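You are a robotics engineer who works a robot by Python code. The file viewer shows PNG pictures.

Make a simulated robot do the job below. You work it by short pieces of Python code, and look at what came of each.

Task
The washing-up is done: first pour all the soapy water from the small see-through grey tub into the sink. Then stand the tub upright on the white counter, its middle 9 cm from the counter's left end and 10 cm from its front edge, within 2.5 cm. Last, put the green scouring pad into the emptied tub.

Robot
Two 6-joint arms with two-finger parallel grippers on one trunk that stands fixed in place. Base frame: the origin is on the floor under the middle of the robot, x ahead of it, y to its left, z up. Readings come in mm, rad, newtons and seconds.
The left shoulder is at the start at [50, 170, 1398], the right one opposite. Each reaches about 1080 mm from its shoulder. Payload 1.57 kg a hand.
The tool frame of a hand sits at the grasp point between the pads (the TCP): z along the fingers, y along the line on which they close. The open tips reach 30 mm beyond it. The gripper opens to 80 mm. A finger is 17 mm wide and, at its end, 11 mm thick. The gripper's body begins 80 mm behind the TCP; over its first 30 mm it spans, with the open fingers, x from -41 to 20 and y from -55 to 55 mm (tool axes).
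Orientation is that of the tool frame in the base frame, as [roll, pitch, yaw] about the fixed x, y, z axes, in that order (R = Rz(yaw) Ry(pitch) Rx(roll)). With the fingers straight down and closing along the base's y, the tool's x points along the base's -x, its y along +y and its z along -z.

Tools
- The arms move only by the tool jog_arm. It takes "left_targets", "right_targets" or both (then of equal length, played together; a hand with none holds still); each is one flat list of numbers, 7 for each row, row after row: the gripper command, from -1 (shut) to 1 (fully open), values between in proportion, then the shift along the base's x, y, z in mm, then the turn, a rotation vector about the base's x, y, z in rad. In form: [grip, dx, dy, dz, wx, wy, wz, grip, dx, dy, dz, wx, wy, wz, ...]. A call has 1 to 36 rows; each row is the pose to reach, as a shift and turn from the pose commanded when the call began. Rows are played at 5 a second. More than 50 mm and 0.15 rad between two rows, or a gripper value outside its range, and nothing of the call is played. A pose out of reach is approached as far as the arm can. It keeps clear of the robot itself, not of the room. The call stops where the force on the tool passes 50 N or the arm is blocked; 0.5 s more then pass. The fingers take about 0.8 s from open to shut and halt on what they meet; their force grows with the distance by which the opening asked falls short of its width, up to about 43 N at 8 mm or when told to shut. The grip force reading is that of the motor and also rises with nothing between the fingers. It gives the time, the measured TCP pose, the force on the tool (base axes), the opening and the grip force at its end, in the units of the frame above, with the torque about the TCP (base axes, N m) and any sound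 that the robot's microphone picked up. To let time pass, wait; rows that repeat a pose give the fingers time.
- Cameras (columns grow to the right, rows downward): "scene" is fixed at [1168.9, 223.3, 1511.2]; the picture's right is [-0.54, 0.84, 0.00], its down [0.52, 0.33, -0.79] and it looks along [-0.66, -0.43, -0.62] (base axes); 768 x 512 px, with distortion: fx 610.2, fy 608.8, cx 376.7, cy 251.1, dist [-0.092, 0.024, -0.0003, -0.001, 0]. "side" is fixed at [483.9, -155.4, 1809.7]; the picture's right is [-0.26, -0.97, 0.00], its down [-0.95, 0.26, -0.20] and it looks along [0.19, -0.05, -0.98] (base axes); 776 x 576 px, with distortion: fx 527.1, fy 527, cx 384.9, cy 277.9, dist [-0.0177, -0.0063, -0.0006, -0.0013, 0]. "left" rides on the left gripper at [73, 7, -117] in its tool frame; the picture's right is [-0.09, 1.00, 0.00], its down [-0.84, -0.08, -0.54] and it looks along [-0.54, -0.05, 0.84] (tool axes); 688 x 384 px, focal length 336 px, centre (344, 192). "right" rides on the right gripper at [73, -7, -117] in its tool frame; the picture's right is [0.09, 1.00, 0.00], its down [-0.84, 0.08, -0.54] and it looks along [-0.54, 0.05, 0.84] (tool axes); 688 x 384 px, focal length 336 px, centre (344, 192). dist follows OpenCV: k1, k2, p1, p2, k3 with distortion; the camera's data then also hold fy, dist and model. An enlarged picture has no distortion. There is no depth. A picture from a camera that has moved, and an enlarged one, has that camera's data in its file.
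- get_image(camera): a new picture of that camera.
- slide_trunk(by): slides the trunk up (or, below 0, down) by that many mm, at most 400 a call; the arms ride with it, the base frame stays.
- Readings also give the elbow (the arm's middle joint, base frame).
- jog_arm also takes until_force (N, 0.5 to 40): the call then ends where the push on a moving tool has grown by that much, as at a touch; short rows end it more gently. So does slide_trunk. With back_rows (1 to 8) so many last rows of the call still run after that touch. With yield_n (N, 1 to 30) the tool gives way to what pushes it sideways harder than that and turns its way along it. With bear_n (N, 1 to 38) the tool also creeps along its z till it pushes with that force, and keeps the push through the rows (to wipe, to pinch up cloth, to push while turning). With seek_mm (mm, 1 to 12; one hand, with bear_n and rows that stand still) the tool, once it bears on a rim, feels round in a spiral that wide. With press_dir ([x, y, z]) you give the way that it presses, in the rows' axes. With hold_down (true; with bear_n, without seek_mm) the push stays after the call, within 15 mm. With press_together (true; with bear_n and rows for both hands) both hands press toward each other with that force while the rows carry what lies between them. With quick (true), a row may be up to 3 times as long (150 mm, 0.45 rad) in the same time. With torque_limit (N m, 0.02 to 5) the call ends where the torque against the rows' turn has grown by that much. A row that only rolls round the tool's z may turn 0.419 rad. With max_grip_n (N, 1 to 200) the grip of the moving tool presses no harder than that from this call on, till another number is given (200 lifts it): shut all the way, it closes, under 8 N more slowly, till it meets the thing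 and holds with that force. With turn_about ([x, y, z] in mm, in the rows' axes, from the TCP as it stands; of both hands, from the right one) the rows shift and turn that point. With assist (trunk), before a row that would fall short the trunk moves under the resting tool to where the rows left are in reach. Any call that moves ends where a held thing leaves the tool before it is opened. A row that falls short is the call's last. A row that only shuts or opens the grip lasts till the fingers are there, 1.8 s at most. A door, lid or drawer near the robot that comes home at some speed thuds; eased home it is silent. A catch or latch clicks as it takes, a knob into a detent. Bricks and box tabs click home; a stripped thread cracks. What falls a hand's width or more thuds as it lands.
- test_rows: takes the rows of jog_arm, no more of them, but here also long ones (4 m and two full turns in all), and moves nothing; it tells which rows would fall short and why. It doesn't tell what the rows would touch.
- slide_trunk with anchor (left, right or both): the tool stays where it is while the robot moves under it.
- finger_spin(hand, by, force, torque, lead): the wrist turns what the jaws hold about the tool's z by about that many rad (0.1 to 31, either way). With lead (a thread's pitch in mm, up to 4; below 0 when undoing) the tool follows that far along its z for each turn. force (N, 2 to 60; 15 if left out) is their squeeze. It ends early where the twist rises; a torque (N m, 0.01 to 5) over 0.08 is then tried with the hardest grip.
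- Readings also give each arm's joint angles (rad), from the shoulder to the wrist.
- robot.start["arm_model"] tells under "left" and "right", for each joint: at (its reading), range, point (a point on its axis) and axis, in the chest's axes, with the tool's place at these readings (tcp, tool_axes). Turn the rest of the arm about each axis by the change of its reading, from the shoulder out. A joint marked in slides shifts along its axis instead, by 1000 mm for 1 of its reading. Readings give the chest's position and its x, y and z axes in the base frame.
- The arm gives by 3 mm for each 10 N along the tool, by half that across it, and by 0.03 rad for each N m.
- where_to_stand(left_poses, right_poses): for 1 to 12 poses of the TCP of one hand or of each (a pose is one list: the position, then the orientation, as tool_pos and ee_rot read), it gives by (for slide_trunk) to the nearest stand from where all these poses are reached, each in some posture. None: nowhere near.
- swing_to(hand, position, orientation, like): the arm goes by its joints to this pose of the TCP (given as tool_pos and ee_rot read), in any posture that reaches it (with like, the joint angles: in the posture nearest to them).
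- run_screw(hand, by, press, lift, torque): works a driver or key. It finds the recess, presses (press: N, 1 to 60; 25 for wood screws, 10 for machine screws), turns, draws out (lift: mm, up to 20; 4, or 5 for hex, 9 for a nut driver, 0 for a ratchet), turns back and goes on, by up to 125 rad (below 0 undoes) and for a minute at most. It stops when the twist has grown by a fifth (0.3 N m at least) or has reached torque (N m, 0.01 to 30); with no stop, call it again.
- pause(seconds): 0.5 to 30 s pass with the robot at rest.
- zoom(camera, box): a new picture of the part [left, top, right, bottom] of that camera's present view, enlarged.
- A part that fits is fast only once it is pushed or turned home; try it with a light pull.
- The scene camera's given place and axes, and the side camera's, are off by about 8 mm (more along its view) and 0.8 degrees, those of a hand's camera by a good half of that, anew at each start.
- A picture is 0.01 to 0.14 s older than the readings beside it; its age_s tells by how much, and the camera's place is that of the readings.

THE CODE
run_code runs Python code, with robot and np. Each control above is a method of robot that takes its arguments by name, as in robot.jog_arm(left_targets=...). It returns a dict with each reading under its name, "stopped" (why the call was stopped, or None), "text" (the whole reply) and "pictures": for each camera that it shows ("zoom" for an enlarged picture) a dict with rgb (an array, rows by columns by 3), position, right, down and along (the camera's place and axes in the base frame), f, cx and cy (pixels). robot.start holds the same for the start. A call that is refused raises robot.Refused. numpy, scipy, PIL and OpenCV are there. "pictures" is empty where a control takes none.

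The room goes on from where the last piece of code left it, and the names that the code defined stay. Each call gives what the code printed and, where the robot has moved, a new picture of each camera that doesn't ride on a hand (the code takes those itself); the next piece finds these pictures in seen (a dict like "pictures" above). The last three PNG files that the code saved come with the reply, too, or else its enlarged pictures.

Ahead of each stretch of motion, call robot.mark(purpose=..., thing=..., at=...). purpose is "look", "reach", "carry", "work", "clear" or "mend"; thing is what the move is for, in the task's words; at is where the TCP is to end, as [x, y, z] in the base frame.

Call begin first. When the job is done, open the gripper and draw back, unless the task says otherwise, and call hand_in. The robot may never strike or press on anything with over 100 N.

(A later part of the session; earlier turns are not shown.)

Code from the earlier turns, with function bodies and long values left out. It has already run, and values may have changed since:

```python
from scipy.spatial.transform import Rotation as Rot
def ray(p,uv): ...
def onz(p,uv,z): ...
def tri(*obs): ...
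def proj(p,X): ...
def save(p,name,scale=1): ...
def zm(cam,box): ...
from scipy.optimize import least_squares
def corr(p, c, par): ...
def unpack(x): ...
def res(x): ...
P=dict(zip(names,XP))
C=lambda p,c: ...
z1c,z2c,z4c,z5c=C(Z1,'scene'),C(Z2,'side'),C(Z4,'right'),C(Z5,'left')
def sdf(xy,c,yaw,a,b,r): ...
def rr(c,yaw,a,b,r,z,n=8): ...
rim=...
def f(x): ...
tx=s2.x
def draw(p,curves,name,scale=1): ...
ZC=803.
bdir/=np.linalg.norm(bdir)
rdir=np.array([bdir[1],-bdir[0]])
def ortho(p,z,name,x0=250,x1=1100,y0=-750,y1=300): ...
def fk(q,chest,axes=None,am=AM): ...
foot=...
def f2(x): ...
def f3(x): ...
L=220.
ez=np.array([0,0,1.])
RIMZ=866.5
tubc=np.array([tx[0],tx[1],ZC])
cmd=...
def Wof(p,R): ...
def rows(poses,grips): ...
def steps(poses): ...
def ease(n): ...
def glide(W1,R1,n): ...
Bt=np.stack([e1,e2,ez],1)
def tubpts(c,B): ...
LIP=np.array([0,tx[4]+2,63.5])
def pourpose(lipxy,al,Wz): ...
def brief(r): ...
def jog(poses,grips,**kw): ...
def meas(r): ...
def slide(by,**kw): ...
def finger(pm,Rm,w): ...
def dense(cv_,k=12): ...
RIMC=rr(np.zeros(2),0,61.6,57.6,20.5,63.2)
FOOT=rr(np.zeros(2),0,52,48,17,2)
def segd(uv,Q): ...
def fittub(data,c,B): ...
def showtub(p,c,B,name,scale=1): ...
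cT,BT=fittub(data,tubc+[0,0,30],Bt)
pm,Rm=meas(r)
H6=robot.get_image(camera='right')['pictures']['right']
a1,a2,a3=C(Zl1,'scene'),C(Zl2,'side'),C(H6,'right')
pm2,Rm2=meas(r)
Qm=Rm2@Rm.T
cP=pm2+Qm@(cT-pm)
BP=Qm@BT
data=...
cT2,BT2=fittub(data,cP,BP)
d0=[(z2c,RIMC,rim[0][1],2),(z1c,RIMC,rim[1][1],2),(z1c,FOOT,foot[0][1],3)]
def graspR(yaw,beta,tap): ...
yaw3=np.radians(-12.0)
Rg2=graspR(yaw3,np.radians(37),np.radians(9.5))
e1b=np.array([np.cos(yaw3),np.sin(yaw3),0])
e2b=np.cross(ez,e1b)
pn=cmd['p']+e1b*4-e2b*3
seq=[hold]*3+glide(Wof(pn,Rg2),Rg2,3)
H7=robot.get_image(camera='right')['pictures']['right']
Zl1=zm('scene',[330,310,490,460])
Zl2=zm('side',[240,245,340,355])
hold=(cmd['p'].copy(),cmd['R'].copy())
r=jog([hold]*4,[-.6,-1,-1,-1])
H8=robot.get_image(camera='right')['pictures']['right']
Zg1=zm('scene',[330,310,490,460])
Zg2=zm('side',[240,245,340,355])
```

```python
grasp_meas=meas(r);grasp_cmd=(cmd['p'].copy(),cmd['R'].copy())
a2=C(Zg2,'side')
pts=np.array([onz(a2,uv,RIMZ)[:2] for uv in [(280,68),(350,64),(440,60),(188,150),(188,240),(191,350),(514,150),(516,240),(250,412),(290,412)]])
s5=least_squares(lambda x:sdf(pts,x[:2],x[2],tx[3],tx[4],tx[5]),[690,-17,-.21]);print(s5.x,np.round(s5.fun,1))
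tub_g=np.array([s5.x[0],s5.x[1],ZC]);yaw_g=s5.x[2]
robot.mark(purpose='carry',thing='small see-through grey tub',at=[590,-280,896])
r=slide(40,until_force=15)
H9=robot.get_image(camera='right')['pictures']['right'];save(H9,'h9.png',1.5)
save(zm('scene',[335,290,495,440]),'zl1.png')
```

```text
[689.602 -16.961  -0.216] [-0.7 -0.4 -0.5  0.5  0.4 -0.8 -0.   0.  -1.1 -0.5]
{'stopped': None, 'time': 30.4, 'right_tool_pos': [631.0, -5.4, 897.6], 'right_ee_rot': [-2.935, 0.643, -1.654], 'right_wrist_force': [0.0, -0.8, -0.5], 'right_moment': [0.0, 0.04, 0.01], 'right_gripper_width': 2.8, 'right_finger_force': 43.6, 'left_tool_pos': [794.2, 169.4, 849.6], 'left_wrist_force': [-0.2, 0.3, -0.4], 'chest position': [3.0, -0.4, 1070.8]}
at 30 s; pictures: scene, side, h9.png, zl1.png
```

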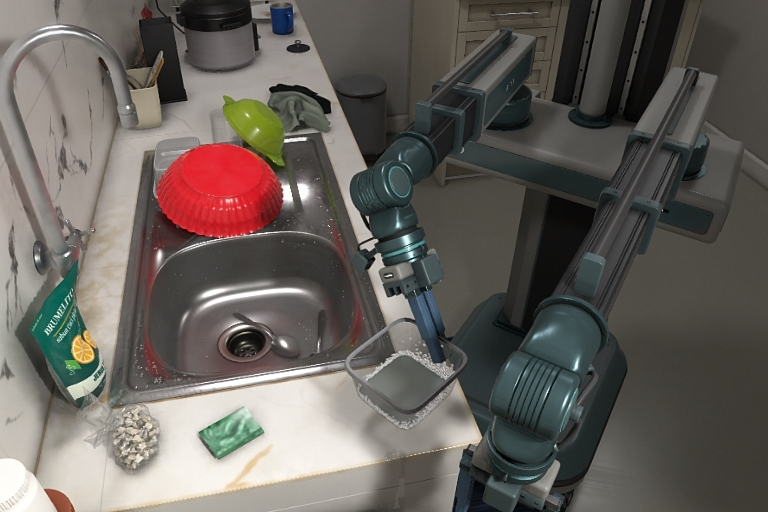

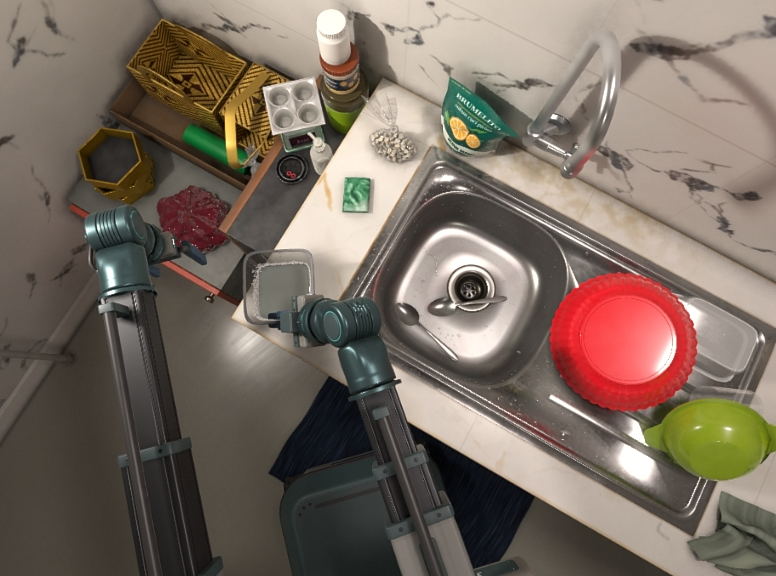

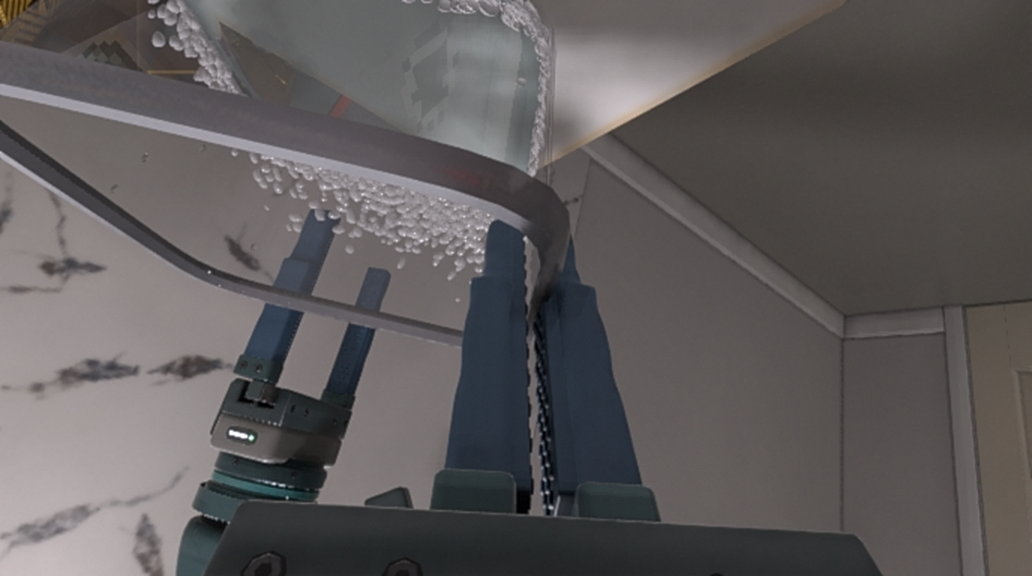

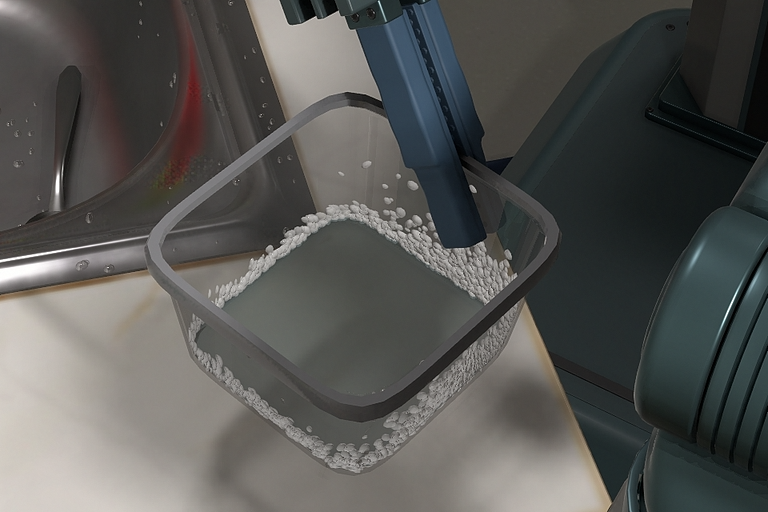

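```python
Bg=Rot.from_euler('z',yaw_g).as_matrix();e1g=Bg[:,0]
Gc,Rc=grasp_cmd
Wz=Wof(cmd['p'],cmd['R'])[2]
def pourpose(lipxy,al):
    Q=Rot.from_rotvec(-e1g*al).as_matrix();R=Q@Rc
    lip_rel=Q@(tub_g+Bg@LIP-Gc)
    p=np.array([lipxy[0]-lip_rel[0],lipxy[1]-lip_rel[1],Wz+L*R[2,2]])
    return p,R,p+Q@(tub_g-Gc),Q@Bg,p+lip_rel
lip0=(tub_g+Bg@LIP)[:2];lip1=np.array([645.,-338.])
from scipy.interpolate import PchipInterpolator as PI
k=np.arange(1,37)
s_=np.clip(k/15,0,1);s_=s_*s_*(3-2*s_)
al=PI([-1,0,9,12,17,29,35,36],[0,0,0,12,46,84,114,116])(k)
plan=[pourpose(lip0+(lip1-lip0)*a,np.radians(b)) for a,b in zip(s_,al)]
def report(plan,al):
    for (p,R,c,B,lip),b in zip(plan,al):
        T=tubpts(c,B);d=sdf(T[:,:2],np.array([618,-362.]),np.radians(45),160,160,85)
        clear=np.hypot(np.maximum(T[:,2]-807,0),np.maximum(-d,0)).min()
        cam=p+R@[73,-7,-117];W=Wof(p,R)
        print(round(b),'lip',np.round(lip),'low',round(T[:,2].min()),'clear',round(clear),'cam',np.round(cam),'bowl',round(np.hypot(cam[0]-420,cam[1]+585)-125),'W',np.round(W[:2]),'spout',round(np.linalg.norm(W-[692,-476,1120])))
report(plan,al)
pour=[q[:2] for q in plan];print(steps(pour))
print(robot.test_rows(right_targets=rows(pour,-1))['text'])
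```

```text
0 lip [701.  36. 906.] low 843 clear 36 cam [ 604. -138.  948.] bowl 358 W [ 576. -136.] spout 363
0 lip [699.  22. 906.] low 843 clear 36 cam [ 602. -152.  948.] bowl 345 W [ 574. -150.] spout 351
0 lip [696.   1. 906.] low 843 clear 36 cam [ 598. -173.  948.] bowl 324 W [ 570. -171.] spout 332
0 lip [692. -26. 906.] low 843 clear 36 cam [ 594. -200.  948.] bowl 298 W [ 566. -198.] spout 309
0 lip [687. -58. 906.] low 843 clear 36 cam [ 589. -231.  948.] bowl 267 W [ 562. -229.] spout 283
0 lip [682. -93. 906.] low 843 clear 36 cam [ 584. -267.  948.] bowl 233 W [ 556. -264.] spout 256
0 lip [ 676. -130.  906.] low 843 clear 36 cam [ 579. -304.  948.] bowl 198 W [ 551. -301.] spout 230
0 lip [ 671. -168.  906.] low 843 clear 36 cam [ 573. -341.  948.] bowl 163 W [ 545. -339.] spout 207
0 lip [ 665. -205.  906.] low 843 clear 36 cam [ 567. -379.  948.] bowl 129 W [ 539. -376.] spout 189
2 lip [ 660. -240.  900.] low 837 clear 45 cam [ 562. -412.  948.] bowl 99 W [ 535. -406.] spout 178
7 lip [ 655. -272.  885.] low 823 clear 66 cam [ 558. -439.  949.] bowl 76 W [ 534. -423.] spout 174
12 lip [ 651. -299.  870.] low 810 clear 83 cam [ 556. -460.  950.] bowl 60 W [ 533. -433.] spout 171
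18 lip [ 648. -320.  855.] low 797 clear 68 cam [ 555. -472.  953.] bowl 51 W [ 535. -432.] spout 170
25 lip [ 646. -333.  839.] low 786 clear 59 cam [ 556. -472.  958.] bowl 52 W [ 539. -418.] spout 171
33 lip [ 645. -338.  827.] low 780 clear 56 cam [ 559. -459.  966.] bowl 62 W [ 545. -391.] spout 176
40 lip [ 645. -338.  820.] low 778 clear 59 cam [ 563. -441.  975.] bowl 78 W [ 552. -360.] spout 188
46 lip [ 645. -338.  817.] low 781 clear 64 cam [ 566. -426.  983.] bowl 91 W [ 557. -336.] spout 200
50 lip [ 645. -338.  816.] low 784 clear 68 cam [ 569. -413.  990.] bowl 102 W [ 561. -317.] spout 211
54 lip [ 645. -338.  817.] low 789 clear 74 cam [ 571. -402.  996.] bowl 112 W [ 565. -301.] spout 222
57 lip [ 645. -338.  819.] low 794 clear 77 cam [ 573. -392. 1002.] bowl 122 W [ 568. -286.] spout 232
60 lip [ 645. -338.  821.] low 799 clear 77 cam [ 576. -382. 1007.] bowl 131 W [ 571. -273.] spout 241
63 lip [ 645. -338.  823.] low 804 clear 78 cam [ 578. -373. 1013.] bowl 139 W [ 574. -261.] spout 250
66 lip [ 645. -338.  827.] low 810 clear 79 cam [ 579. -364. 1018.] bowl 147 W [ 576. -250.] spout 258
68 lip [ 645. -338.  830.] low 817 clear 81 cam [ 581. -356. 1023.] bowl 155 W [ 579. -239.] spout 267
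71 lip [ 645. -338.  834.] low 824 clear 83 cam [ 583. -347. 1028.] bowl 163 W [ 581. -228.] spout 276
74 lip [ 645. -338.  839.] low 832 clear 86 cam [ 585. -338. 1034.] bowl 172 W [ 583. -217.] spout 285
77 lip [ 645. -338.  845.] low 841 clear 91 cam [ 587. -328. 1040.] bowl 182 W [ 586. -205.] spout 295
80 lip [ 645. -338.  852.] low 849 clear 97 cam [ 590. -317. 1047.] bowl 192 W [ 589. -193.] spout 305
84 lip [ 645. -338.  861.] low 858 clear 104 cam [ 593. -304. 1055.] bowl 204 W [ 592. -179.] spout 317
89 lip [ 645. -338.  873.] low 870 clear 116 cam [ 596. -289. 1065.] bowl 219 W [ 595. -163.] spout 331
94 lip [ 645. -338.  890.] low 887 clear 126 cam [ 600. -271. 1077.] bowl 237 W [ 599. -145.] spout 347
100 lip [ 645. -338.  909.] low 906 clear 139 cam [ 604. -253. 1089.] bowl 255 W [ 603. -128.] spout 363
106 lip [ 645. -338.  929.] low 926 clear 155 cam [ 608. -236. 1101.] bowl 271 W [ 606. -113.] spout 376
111 lip [ 645. -338.  947.] low 945 clear 170 cam [ 611. -222. 1111.] bowl 285 W [ 609. -102.] spout 386
114 lip [ 645. -338.  961.] low 958 clear 181 cam [ 613. -212. 1118.] bowl 294 W [610. -95.] spout 393
116 lip [ 645. -338.  969.] low 967 clear 188 cam [ 614. -207. 1122.] bowl 300 W [611. -91.] spout 396
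(array([ 5., 14., 21., 27., 32., 35., 38., 38., 38., 36., 34., 29., 22.,
       14.,  5.,  4.,  4.,  4.,  5.,  5.,  5.,  5.,  5.,  6.,  6.,  7.,
        8.,  9., 11., 14., 18., 20., 20., 18., 13.,  8.]), array([0.   , 0.   , 0.   , 0.   , 0.   , 0.   , 0.   , 0.   , 0.   ,
       0.035, 0.082, 0.093, 0.104, 0.129, 0.136, 0.126, 0.099, 0.074,
       0.066, 0.058, 0.053, 0.049, 0.046, 0.046, 0.046, 0.049, 0.053,
       0.058, 0.065, 0.081, 0.097, 0.103, 0.099, 0.085, 0.061, 0.035]))
every row is in reach
at 30 s; pictures: scene, side
```

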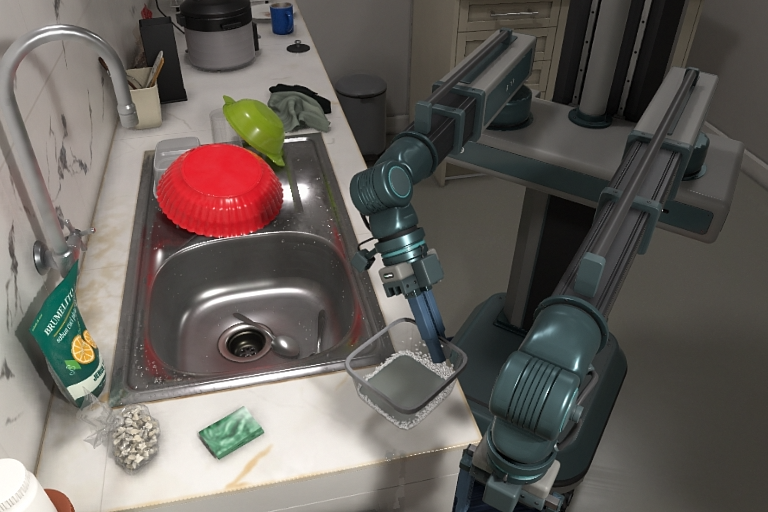

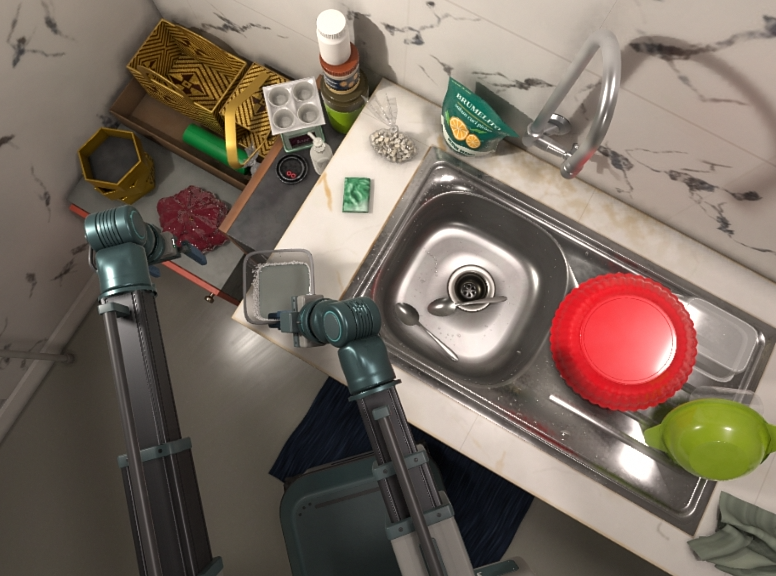

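```python
lip1=np.array([655.,-346.])
plan=[pourpose(lip0+(lip1-lip0)*a,np.radians(b)) for a,b in zip(s_,al)]
pour=[q[:2] for q in plan]
t=robot.test_rows(right_targets=rows(pour,-1))['text'];print(t)
if 'every row' in t:
    robot.mark(purpose='work',thing='soapy water from the small see-through grey tub into the sink',at=[float(v) for v in pour[-1][0]])
    r=jog(pour,-1)
    H10=robot.get_image(camera='right')['pictures']['right'];save(H10,'h10.png',1.5)
    save(zm('scene',[130,150,400,400]),'zl1.png');save(zm('side',[370,190,580,390]),'zl2.png')
```

```text
every row is in reach
{'stopped': None, 'time': 38.2, 'right_tool_pos': [601.2, -310.5, 1027.2], 'right_ee_rot': [2.766, -1.358, -1.268], 'right_wrist_force': [-0.7, -0.1, 0.0], 'right_moment': [0.02, 0.04, -0.04], 'right_gripper_width': 2.6, 'right_finger_force': 42.9, 'left_tool_pos': [794.7, 168.4, 849.4], 'left_wrist_force': [-0.4, -0.1, 0.9], 'chest position': [3.0, -0.5, 1070.7]}
>> right joints allow a turn about the tool's z of: [4.538, -1.396]
at 38 s; pictures: scene, side, h10.png, zl1.png, zl2.png
```

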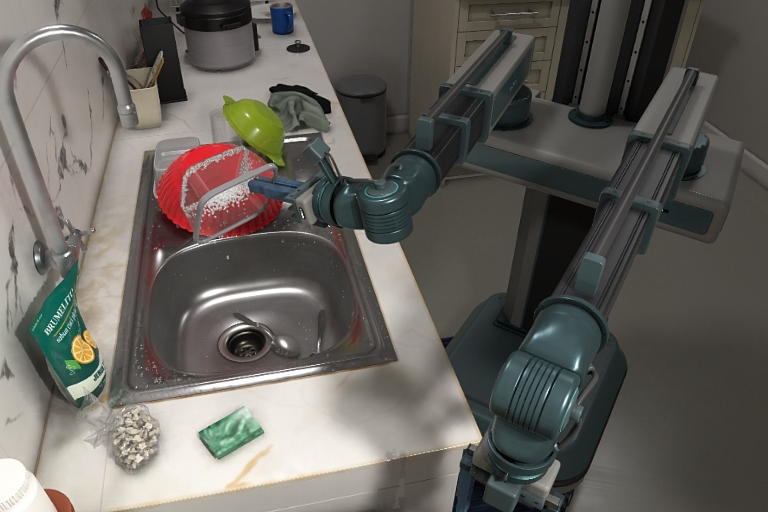

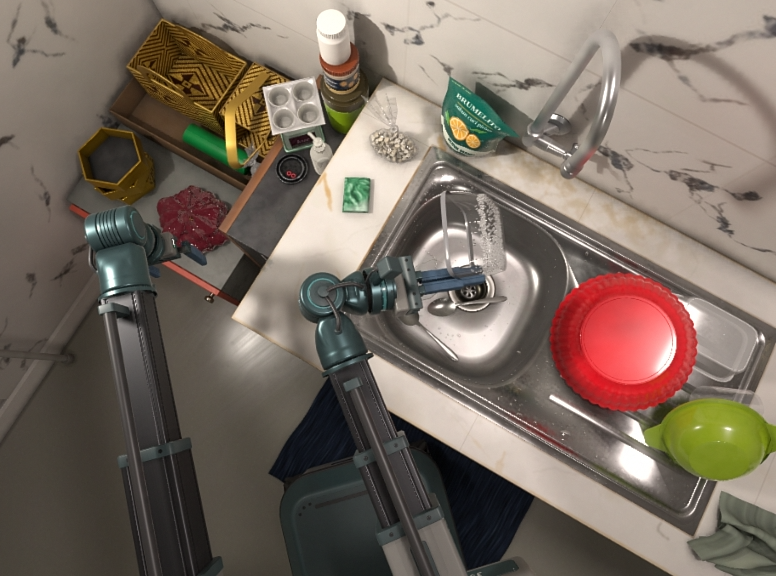

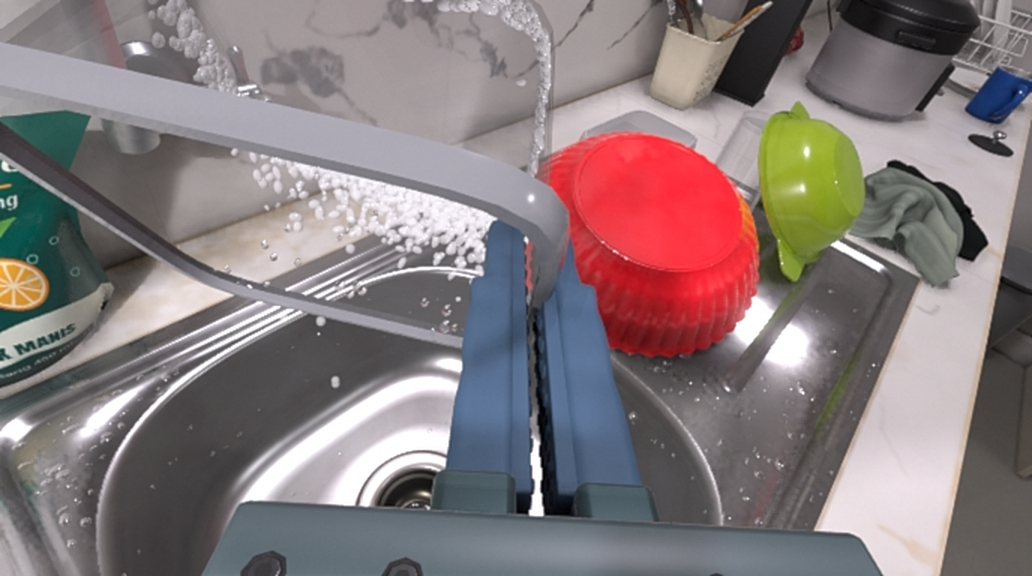

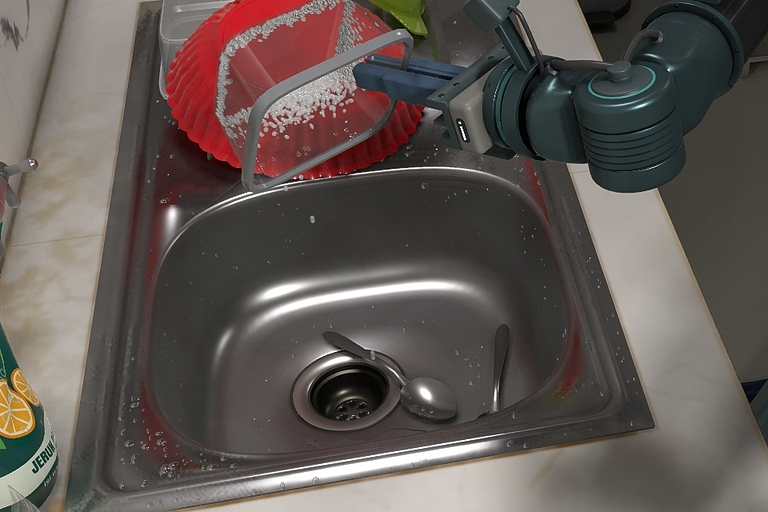

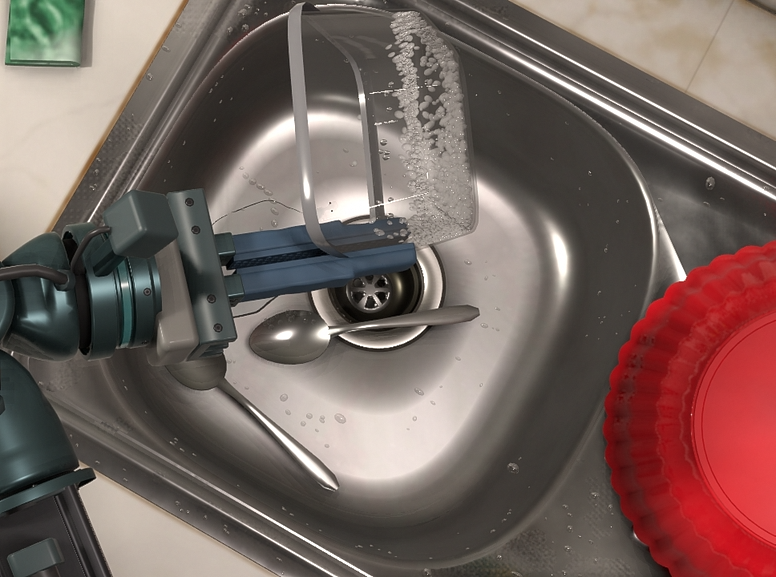

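```python
r=robot.pause(seconds=2);brief(r)
save(zm('right',[60,80,380,290]),'h11.png')
save(zm('scene',[160,130,320,290]),'zl1.png');save(zm('side',[420,180,530,290]),'zl2.png')
```

```text
{'stopped': None, 'time': 40.2, 'right_tool_pos': [601.2, -310.6, 1027.0], 'right_ee_rot': [2.768, -1.355, -1.269], 'right_wrist_force': [0.6, -0.3, 0.3], 'right_moment': [0.02, 0.01, 0.01], 'right_gripper_width': 2.6, 'right_finger_force': 43.5, 'left_tool_pos': [794.7, 168.4, 849.4], 'left_wrist_force': [0.3, 0.8, -0.4], 'chest position': [3.0, -0.5, 1070.7]}
at 40 s; pictures: scene, side, h11.png, zl1.png, zl2.png
```

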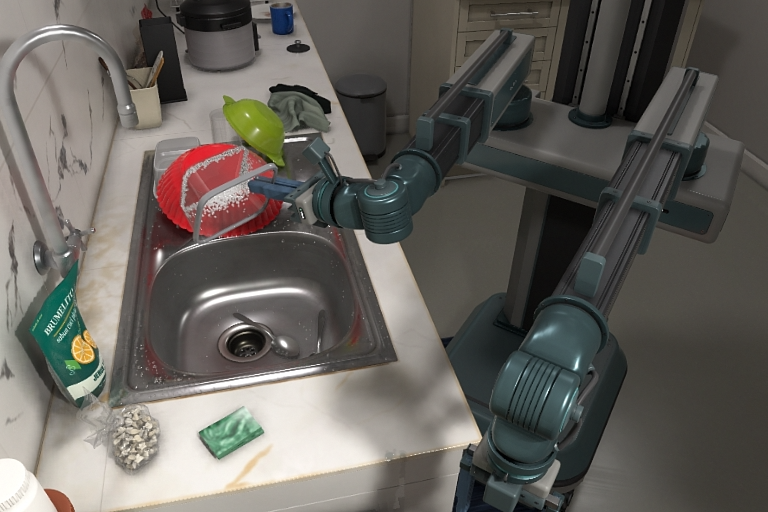

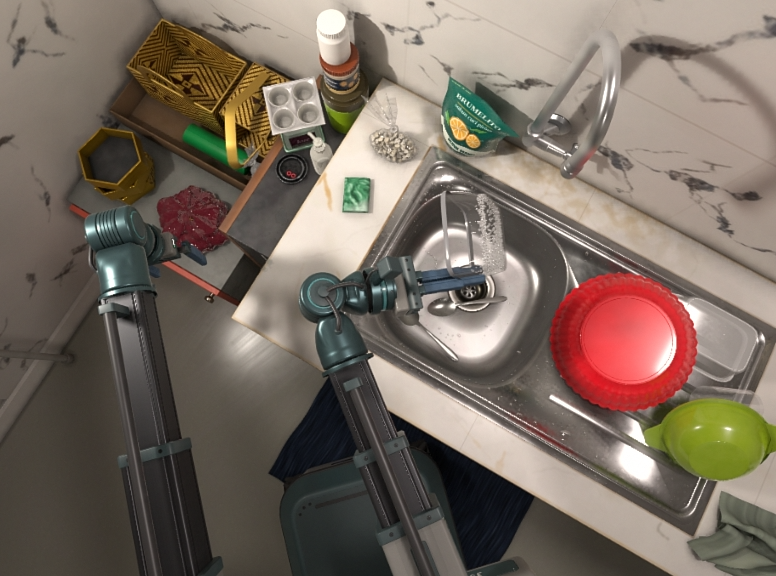

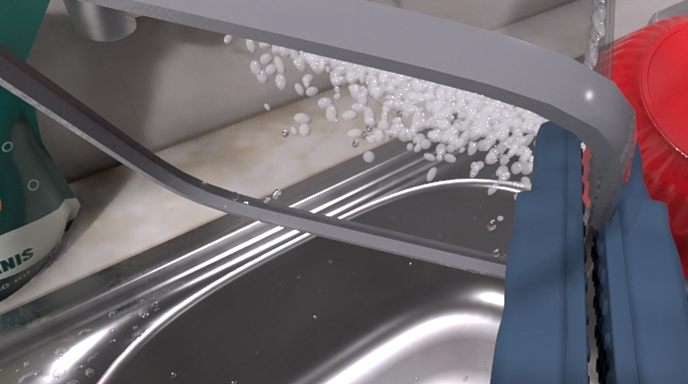

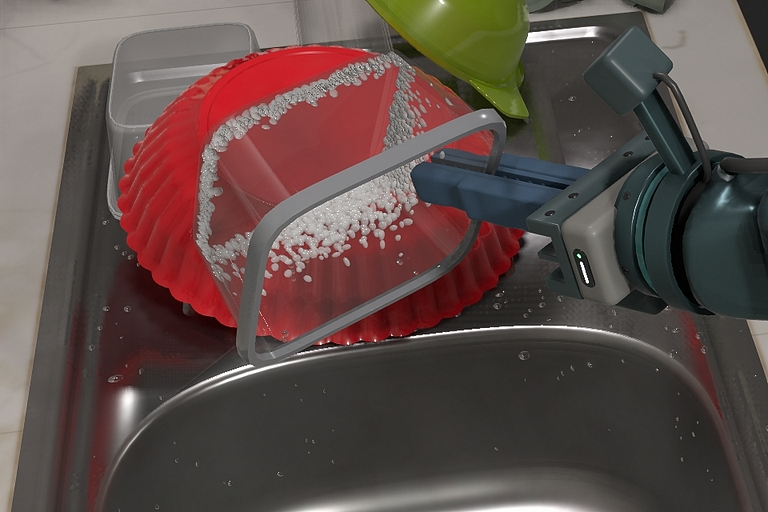

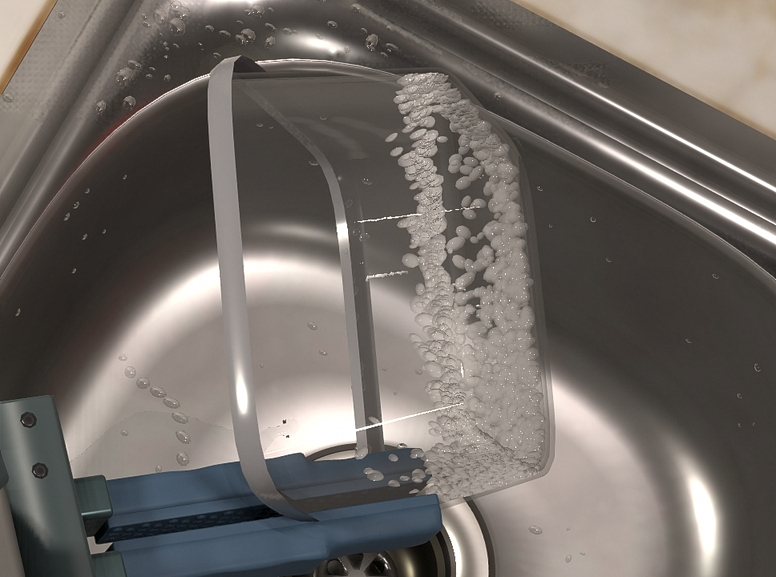

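```python
Ze=zm('side',[215,180,455,420]);ze=C(Ze,'side')
c0=np.array([675.0,101.3])
def cpt(r_,b_,z=ZC): return np.r_[c0+r_*rdir+b_*bdir,z]
tgt=cpt(90,100);print(tgt)
draw(ze,[(np.array([cpt(0,400),cpt(0,0),cpt(400,0),cpt(0,0)]),(255,0,0)),(rr(tgt[:2],yaw_g,52,48,17,ZC),(0,0,255))],'e.png',1.5)
lip2=(tgt+Bg@LIP)[:2]
N=28;k=np.arange(1,N+1)
alb=PI([-1,0,2,16,19,20,N],[116,116,108,9,0,0,0])(k)
sb=PI([0,6,12,16,19,23,27,N,N+1],[0,0,.07,.2,.38,.74,.985,1,1])(k)
planb=[pourpose(lip1+(lip2-lip1)*a,np.radians(b)) for a,b in zip(sb,alb)]
report(planb,alb)
back=[q[:2] for q in planb];print(steps(back))
print(robot.test_rows(right_targets=rows(back,-1))['text'])
```

```text
[682.354 -33.035 803.   ]
113 lip [ 655. -346.  958.] low 955 clear 178 cam [ 622. -223. 1117.] bowl 290 W [ 620. -104.] spout 382
108 lip [ 655. -346.  938.] low 935 clear 161 cam [ 619. -237. 1106.] bowl 276 W [ 617. -115.] spout 371
103 lip [ 655. -346.  918.] low 915 clear 145 cam [ 616. -253. 1095.] bowl 261 W [ 615. -128.] spout 359
96 lip [ 655. -346.  897.] low 894 clear 130 cam [ 611. -272. 1082.] bowl 242 W [ 611. -146.] spout 343
89 lip [ 655. -346.  875.] low 872 clear 110 cam [ 607. -295. 1066.] bowl 220 W [ 606. -168.] spout 323
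82 lip [ 655. -346.  855.] low 852 clear 89 cam [ 601. -320. 1050.] bowl 196 W [ 600. -195.] spout 300
74 lip [ 655. -345.  839.] low 831 clear 75 cam [ 595. -346. 1033.] bowl 172 W [ 593. -225.] spout 274
65 lip [ 655. -342.  826.] low 809 clear 69 cam [ 589. -370. 1017.] bowl 149 W [ 586. -256.] spout 249
57 lip [ 656. -338.  818.] low 793 clear 70 cam [ 584. -393. 1001.] bowl 128 W [ 579. -288.] spout 225
49 lip [ 656. -333.  816.] low 783 clear 63 cam [ 579. -413.  987.] bowl 109 W [ 571. -319.] spout 204
40 lip [ 657. -327.  820.] low 778 clear 59 cam [ 575. -429.  975.] bowl 94 W [ 564. -348.] spout 187
33 lip [ 658. -320.  828.] low 780 clear 60 cam [ 571. -442.  966.] bowl 83 W [ 558. -375.] spout 175
25 lip [ 659. -312.  839.] low 786 clear 64 cam [ 569. -450.  959.] bowl 76 W [ 552. -396.] spout 168
19 lip [ 660. -301.  852.] low 796 clear 73 cam [ 567. -451.  954.] bowl 74 W [ 548. -409.] spout 166
13 lip [ 661. -287.  866.] low 806 clear 75 cam [ 567. -446.  951.] bowl 77 W [ 545. -416.] spout 166
9 lip [ 663. -272.  878.] low 817 clear 61 cam [ 567. -437.  949.] bowl 84 W [ 543. -416.] spout 168
5 lip [ 665. -253.  890.] low 828 clear 47 cam [ 568. -423.  948.] bowl 94 W [ 542. -410.] spout 170
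1 lip [ 667. -231.  902.] low 838 clear 38 cam [ 570. -403.  948.] bowl 110 W [ 543. -398.] spout 175
0 lip [ 670. -205.  906.] low 843 clear 36 cam [ 572. -379.  948.] bowl 131 W [ 544. -377.] spout 184
0 lip [ 673. -175.  906.] low 843 clear 36 cam [ 576. -348.  948.] bowl 158 W [ 548. -346.] spout 200
0 lip [ 677. -139.  906.] low 843 clear 36 cam [ 579. -313.  948.] bowl 191 W [ 552. -310.] spout 222
0 lip [ 681. -103.  906.] low 843 clear 36 cam [ 583. -277.  948.] bowl 224 W [ 555. -275.] spout 248
0 lip [685. -72. 906.] low 843 clear 36 cam [ 587. -246.  948.] bowl 253 W [ 559. -244.] spout 272
0 lip [688. -44. 906.] low 843 clear 36 cam [ 590. -218.  948.] bowl 280 W [ 562. -216.] spout 295
0 lip [690. -17. 906.] low 843 clear 36 cam [ 593. -191.  948.] bowl 305 W [ 565. -189.] spout 318
0 lip [693.   5. 906.] low 843 clear 36 cam [ 595. -169.  948.] bowl 327 W [ 567. -166.] spout 337
0 lip [694.  19. 906.] low 843 clear 36 cam [ 596. -155.  948.] bowl 340 W [ 569. -153.] spout 349
0 lip [695.  24. 906.] low 843 clear 36 cam [ 597. -149.  948.] bowl 345 W [ 569. -147.] spout 354
(array([11., 20., 20., 22., 23., 23., 21., 18., 13.,  9.,  4.,  3.,  7.,
       11., 15., 17., 20., 24., 26., 31., 36., 36., 31., 28., 27., 22.,
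       14.,  6.]), array([0.049, 0.091, 0.093, 0.109, 0.123, 0.133, 0.141, 0.146, 0.147,
       0.146, 0.142, 0.135, 0.125, 0.112, 0.097, 0.078, 0.071, 0.061,
       0.026, 0.   , 0.   , 0.   , 0.   , 0.   , 0.   , 0.   , 0.   ,
       0.   ]))
every row is in reach
at 40 s; pictures: scene, side, e.png
```

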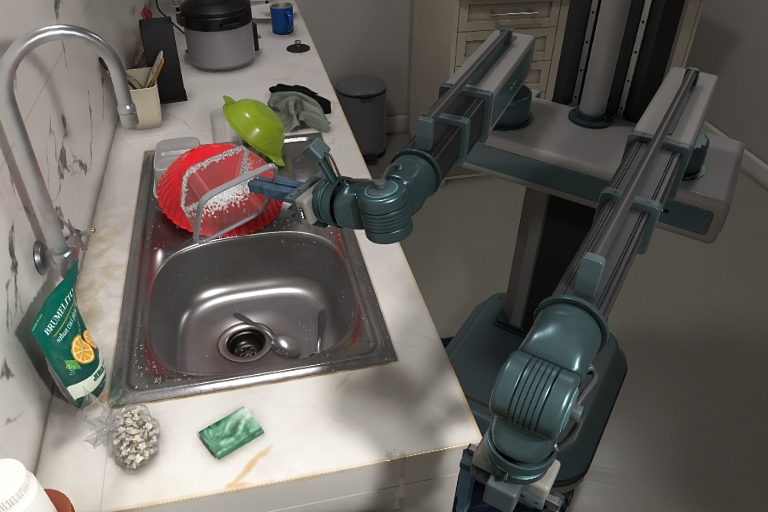

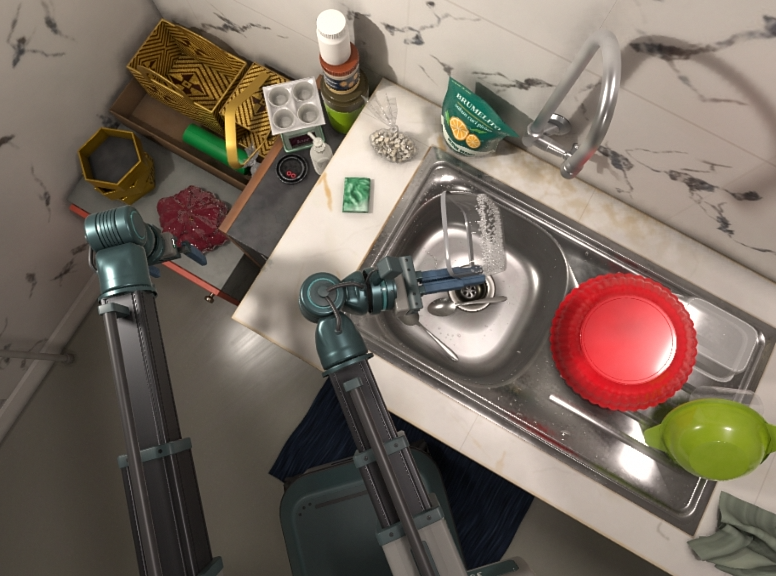

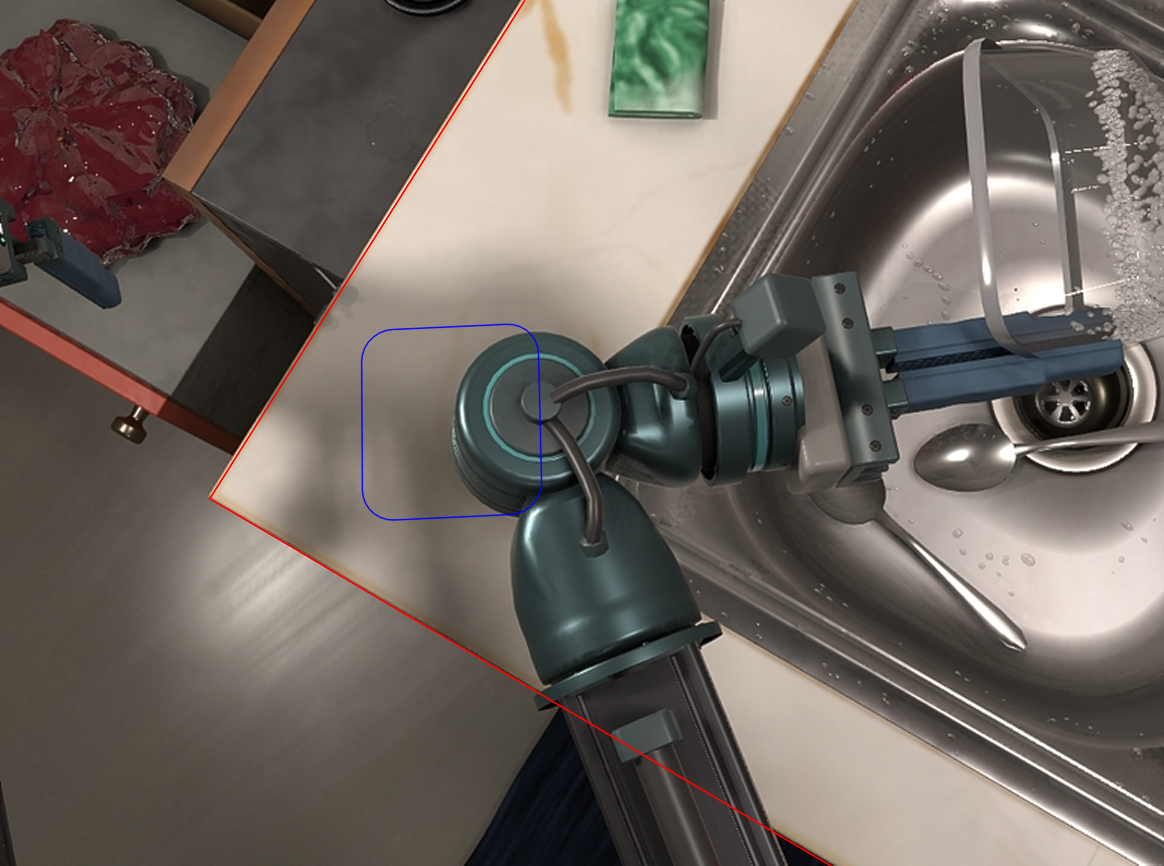

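```python
robot.mark(purpose='carry',thing='small see-through grey tub',at=[float(back[-1][0][0]),float(back[-1][0][1]),857.5])
r=jog(back,-1)
if r['stopped'] is None and r['right_gripper_width']<5:
    r=slide(grasp_meas[0][2]-0.3-r['right_tool_pos'][2],until_force=6)
H12=robot.get_image(camera='right')['pictures']['right'];save(H12,'h12.png',1.5)
Zp1=zm('scene',[315,300,475,450]);Zp2=zm('side',[240,240,350,360])
showtub(C(Zp1,'scene'),tgt,Bg,'zl1.png');showtub(C(Zp2,'side'),tgt,Bg,'zl2.png')
```

```text
{'stopped': None, 'time': 47.0, 'right_tool_pos': [623.5, -21.6, 897.5], 'right_ee_rot': [-2.93, 0.641, -1.657], 'right_wrist_force': [-1.1, -0.9, -0.3], 'right_moment': [-0.01, 0.01, 0.01], 'right_gripper_width': 2.6, 'right_finger_force': 43.0, 'left_tool_pos': [794.8, 168.4, 849.5], 'left_wrist_force': [-0.7, -0.2, 1.1], 'chest position': [3.0, -0.5, 1070.7]}
>> right joints allow a turn about the tool's z of: [4.363, -1.396]
{'stopped': None, 'time': 50.2, 'right_tool_pos': [621.8, -22.4, 857.4], 'right_ee_rot': [-2.928, 0.642, -1.655], 'right_wrist_force': [-0.3, 0.2, 1.9], 'right_moment': [0.0, 0.0, 0.0], 'right_gripper_width': 2.6, 'right_finger_force': 42.4, 'left_tool_pos': [793.4, 169.8, 810.6], 'left_wrist_force': [-0.7, 0.4, -1.0], 'chest position': [1.3, 0.5, 1030.3]}
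at 50 s; pictures: scene, side, h12.png, zl1.png, zl2.png
```

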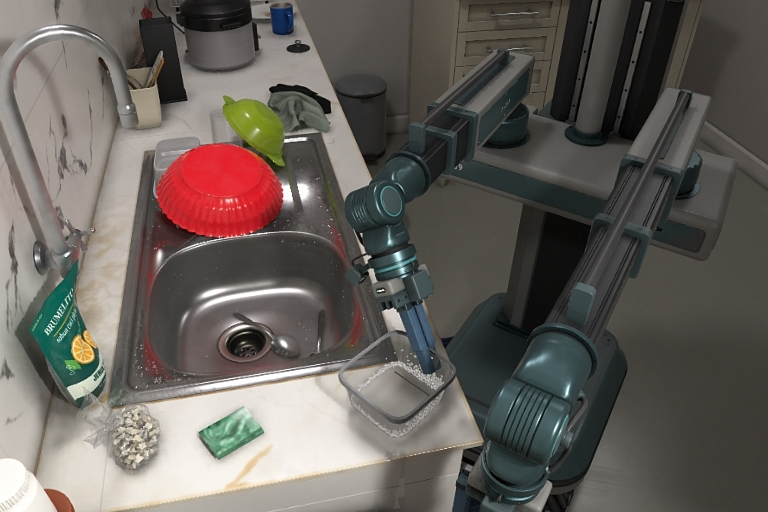

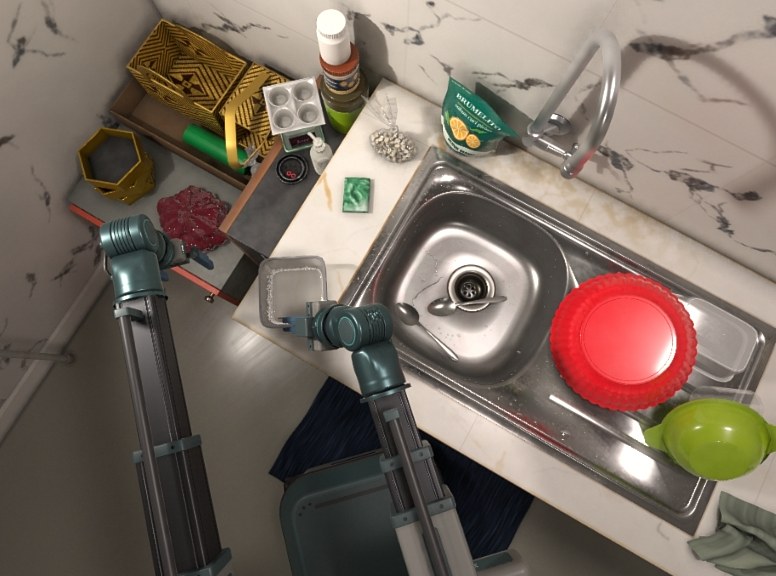

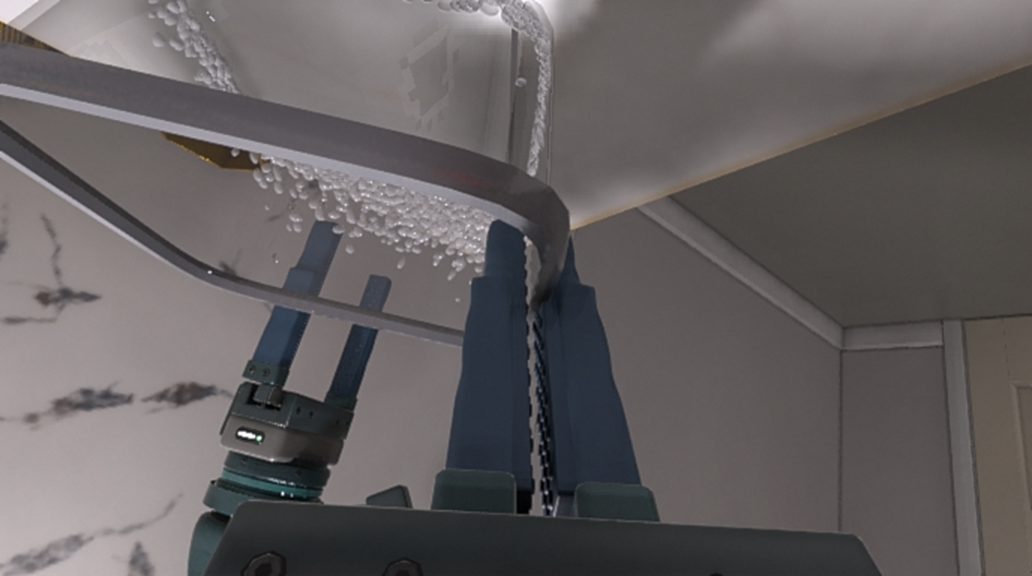

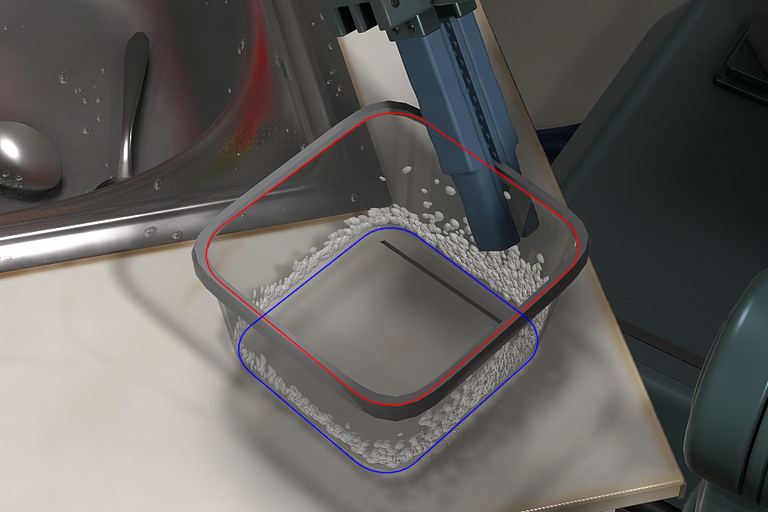

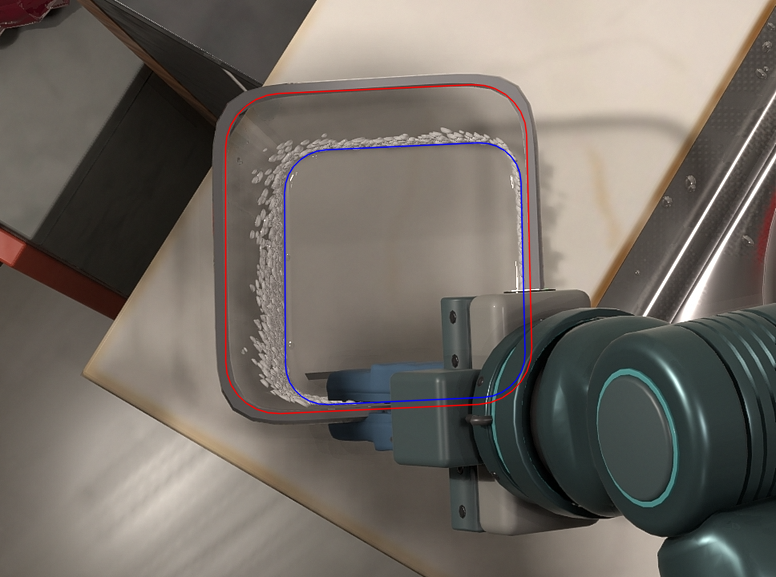

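```python
padc=np.mean([P[k_] for k_ in('pTL','pTR','pBR','pBL')],0)
dv=(P['pTL']+P['pTR']-P['pBL']-P['pBR'])[:2];yawP=np.arctan2(dv[1],dv[0]);print(padc,np.degrees(yawP))
Rp=Rot.from_euler('z',yawP).as_matrix()@np.diag([-1.,1,-1])
RISE=88
def handclear(poses,grips,dz=0):
    out=[]
    for (p,R),g in zip(poses,grips):
        w=(g+1)*20
        T=np.array([[x,s*y,z] for x in(-9,9) for s in(-1,1) for y in(w,w+12) for z in(30,15,0)])@R.T+p+[0,0,dz]
        d=sdf(T[:,:2],tgt[:2],yaw_g,67,63,25)
        out.append(round(np.hypot(np.maximum(d,0),np.maximum(T[:,2]-867,0)).min()))
    return out
gr=list(np.linspace(-.1,.8,12))+[.8]*4
topad=glide(padc,Rp,16);print(steps(topad),handclear(topad,gr,RISE))
t=robot.test_rows(right_targets=rows(topad,gr))['text'];print(t)
if 'every row' in t and min(handclear(topad,gr,RISE))>15:
    hold=(cmd['p'].copy(),cmd['R'].copy())
    robot.mark(purpose='clear',thing='small see-through grey tub',at=[float(v) for v in cmd['p']+[0,0,RISE]])
    r=jog([hold]*3,[-.6,-.1,-.1])
    assert r['right_gripper_width']>30
    r=slide(RISE)
    robot.mark(purpose='reach',thing='green scouring pad',at=[float(padc[0]),float(padc[1]),833.])
    r=jog(glide(padc,Rp,16),gr)
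    H13=robot.get_image(camera='right')['pictures']['right']
    padq=np.array([P[k_] for k_ in('pTL','pTR','pBR','pBL')])
    pm,Rm=meas(r)
    low=np.array([pm[0],pm[1],833])
    draw(C(H13,'right'),[(padq,(255,0,0))]+finger(low,Rm,r['right_gripper_width']),'h13.png',1.5)
```

```text
[ 851.82  -194.551  812.502] -16.883755532566276
(array([11., 16., 20., 24., 26., 27., 27., 26., 24., 21., 18., 15., 12.,
        9.,  7.,  4.]), array([0.051, 0.073, 0.094, 0.112, 0.128, 0.141, 0.149, 0.154, 0.154,
       0.149, 0.141, 0.128, 0.112, 0.094, 0.073, 0.051])) [44, 41, 38, 35, 31, 26, 22, 20, 35, 55, 74, 90, 105, 117, 126, 132]
every row is in reach
{'stopped': None, 'time': 52.2, 'right_tool_pos': [622.2, -22.1, 857.2], 'right_ee_rot': [-2.93, 0.641, -1.656], 'right_wrist_force': [-0.6, -0.7, -0.6], 'right_moment': [0.0, 0.0, -0.01], 'right_gripper_width': 35.7, 'right_finger_force': 0.0, 'left_tool_pos': [793.5, 169.8, 810.5], 'left_wrist_force': [-0.5, -0.7, -0.4], 'chest position': [1.4, 0.6, 1030.3]}
>> right joints allow a turn about the tool's z of: [4.363, -1.396]
{'stopped': None, 'time': 53.8, 'right_tool_pos': [623.2, -21.4, 946.6], 'right_ee_rot': [-2.932, 0.641, -1.658], 'right_wrist_force': [-0.8, 0.3, 0.4], 'right_moment': [0.0, 0.01, -0.02], 'right_gripper_width': 35.7, 'right_finger_force': 0.0, 'left_tool_pos': [794.0, 169.0, 898.4], 'left_wrist_force': [0.1, 0.2, 0.2], 'chest position': [1.8, 1.0, 1118.3]}
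Traceback (most recent call last):
  File "code28", line 24, in <module>
    r=jog(glide(padc,Rp,16),gr)
  File "code11", line 7, in jog
    r=robot.jog_arm(right_targets=rows(poses,grips),**kw)
Refused: row 8 steps farther than a row can; nothing moved
at 54 s; pictures: scene, side
```

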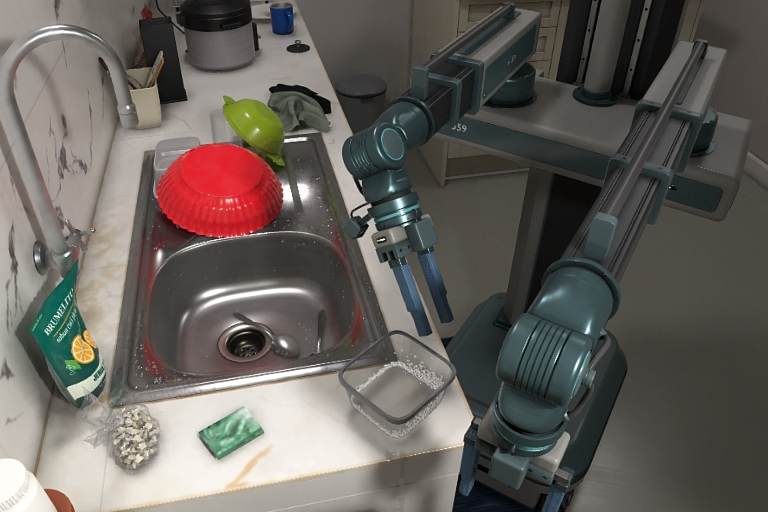

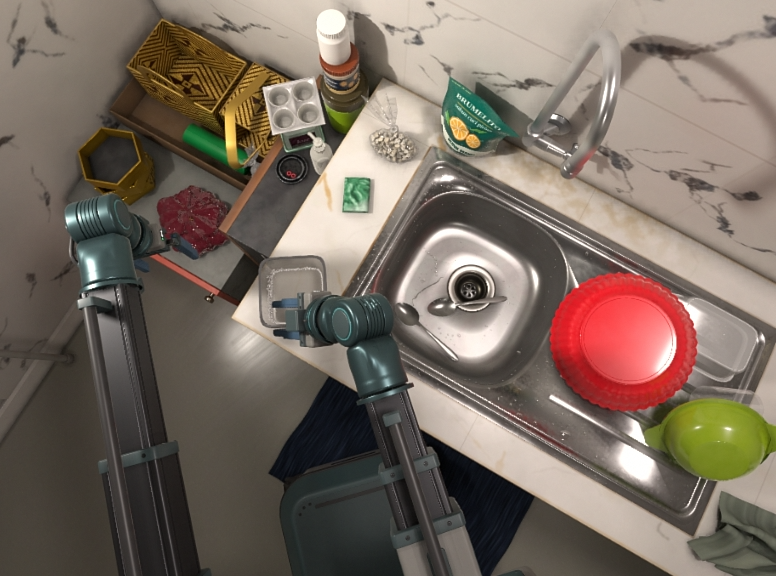

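```python
gr=list(np.linspace(-.1,.8,13))+[.8]*5
topad=glide(padc,Rp,18);print(steps(topad)[1].max(),min(handclear(topad,gr)))
robot.mark(purpose='reach',thing='green scouring pad',at=[float(padc[0]),float(padc[1]),833.])
r=jog(topad,gr)
H13=robot.get_image(camera='right')['pictures']['right']
padq=np.array([P[k_] for k_ in('pTL','pTR','pBR','pBL')])
pm,Rm=meas(r)
low=np.array([pm[0],pm[1],833])
draw(C(H13,'right'),[(padq,(255,0,0))]+finger(low,Rm,r['right_gripper_width']),'h13.png',1.5)
Zq=zm('scene',[150,330,310,480]);draw(C(Zq,'scene'),[(padq,(255,0,0))]+finger(pm,Rm,r['right_gripper_width'])+finger(low,Rm,r['right_gripper_width']),'zq.png')
```

```text
0.137 20
{'stopped': None, 'time': 57.9, 'right_tool_pos': [850.9, -193.2, 898.2], 'right_ee_rot': [-3.138, -0.003, 2.848], 'right_wrist_force': [-0.1, 0.0, -0.4], 'right_moment': [0.01, 0.02, 0.04], 'right_gripper_width': 71.5, 'right_finger_force': 0.1, 'left_tool_pos': [793.9, 169.0, 898.2], 'left_wrist_force': [-0.5, 1.0, 0.0], 'chest position': [2.6, 0.3, 1119.2]}
>> right joints allow a turn about the tool's z of: [2.618, -3.142]
at 58 s; pictures: scene, side, h13.png, zq.png
```

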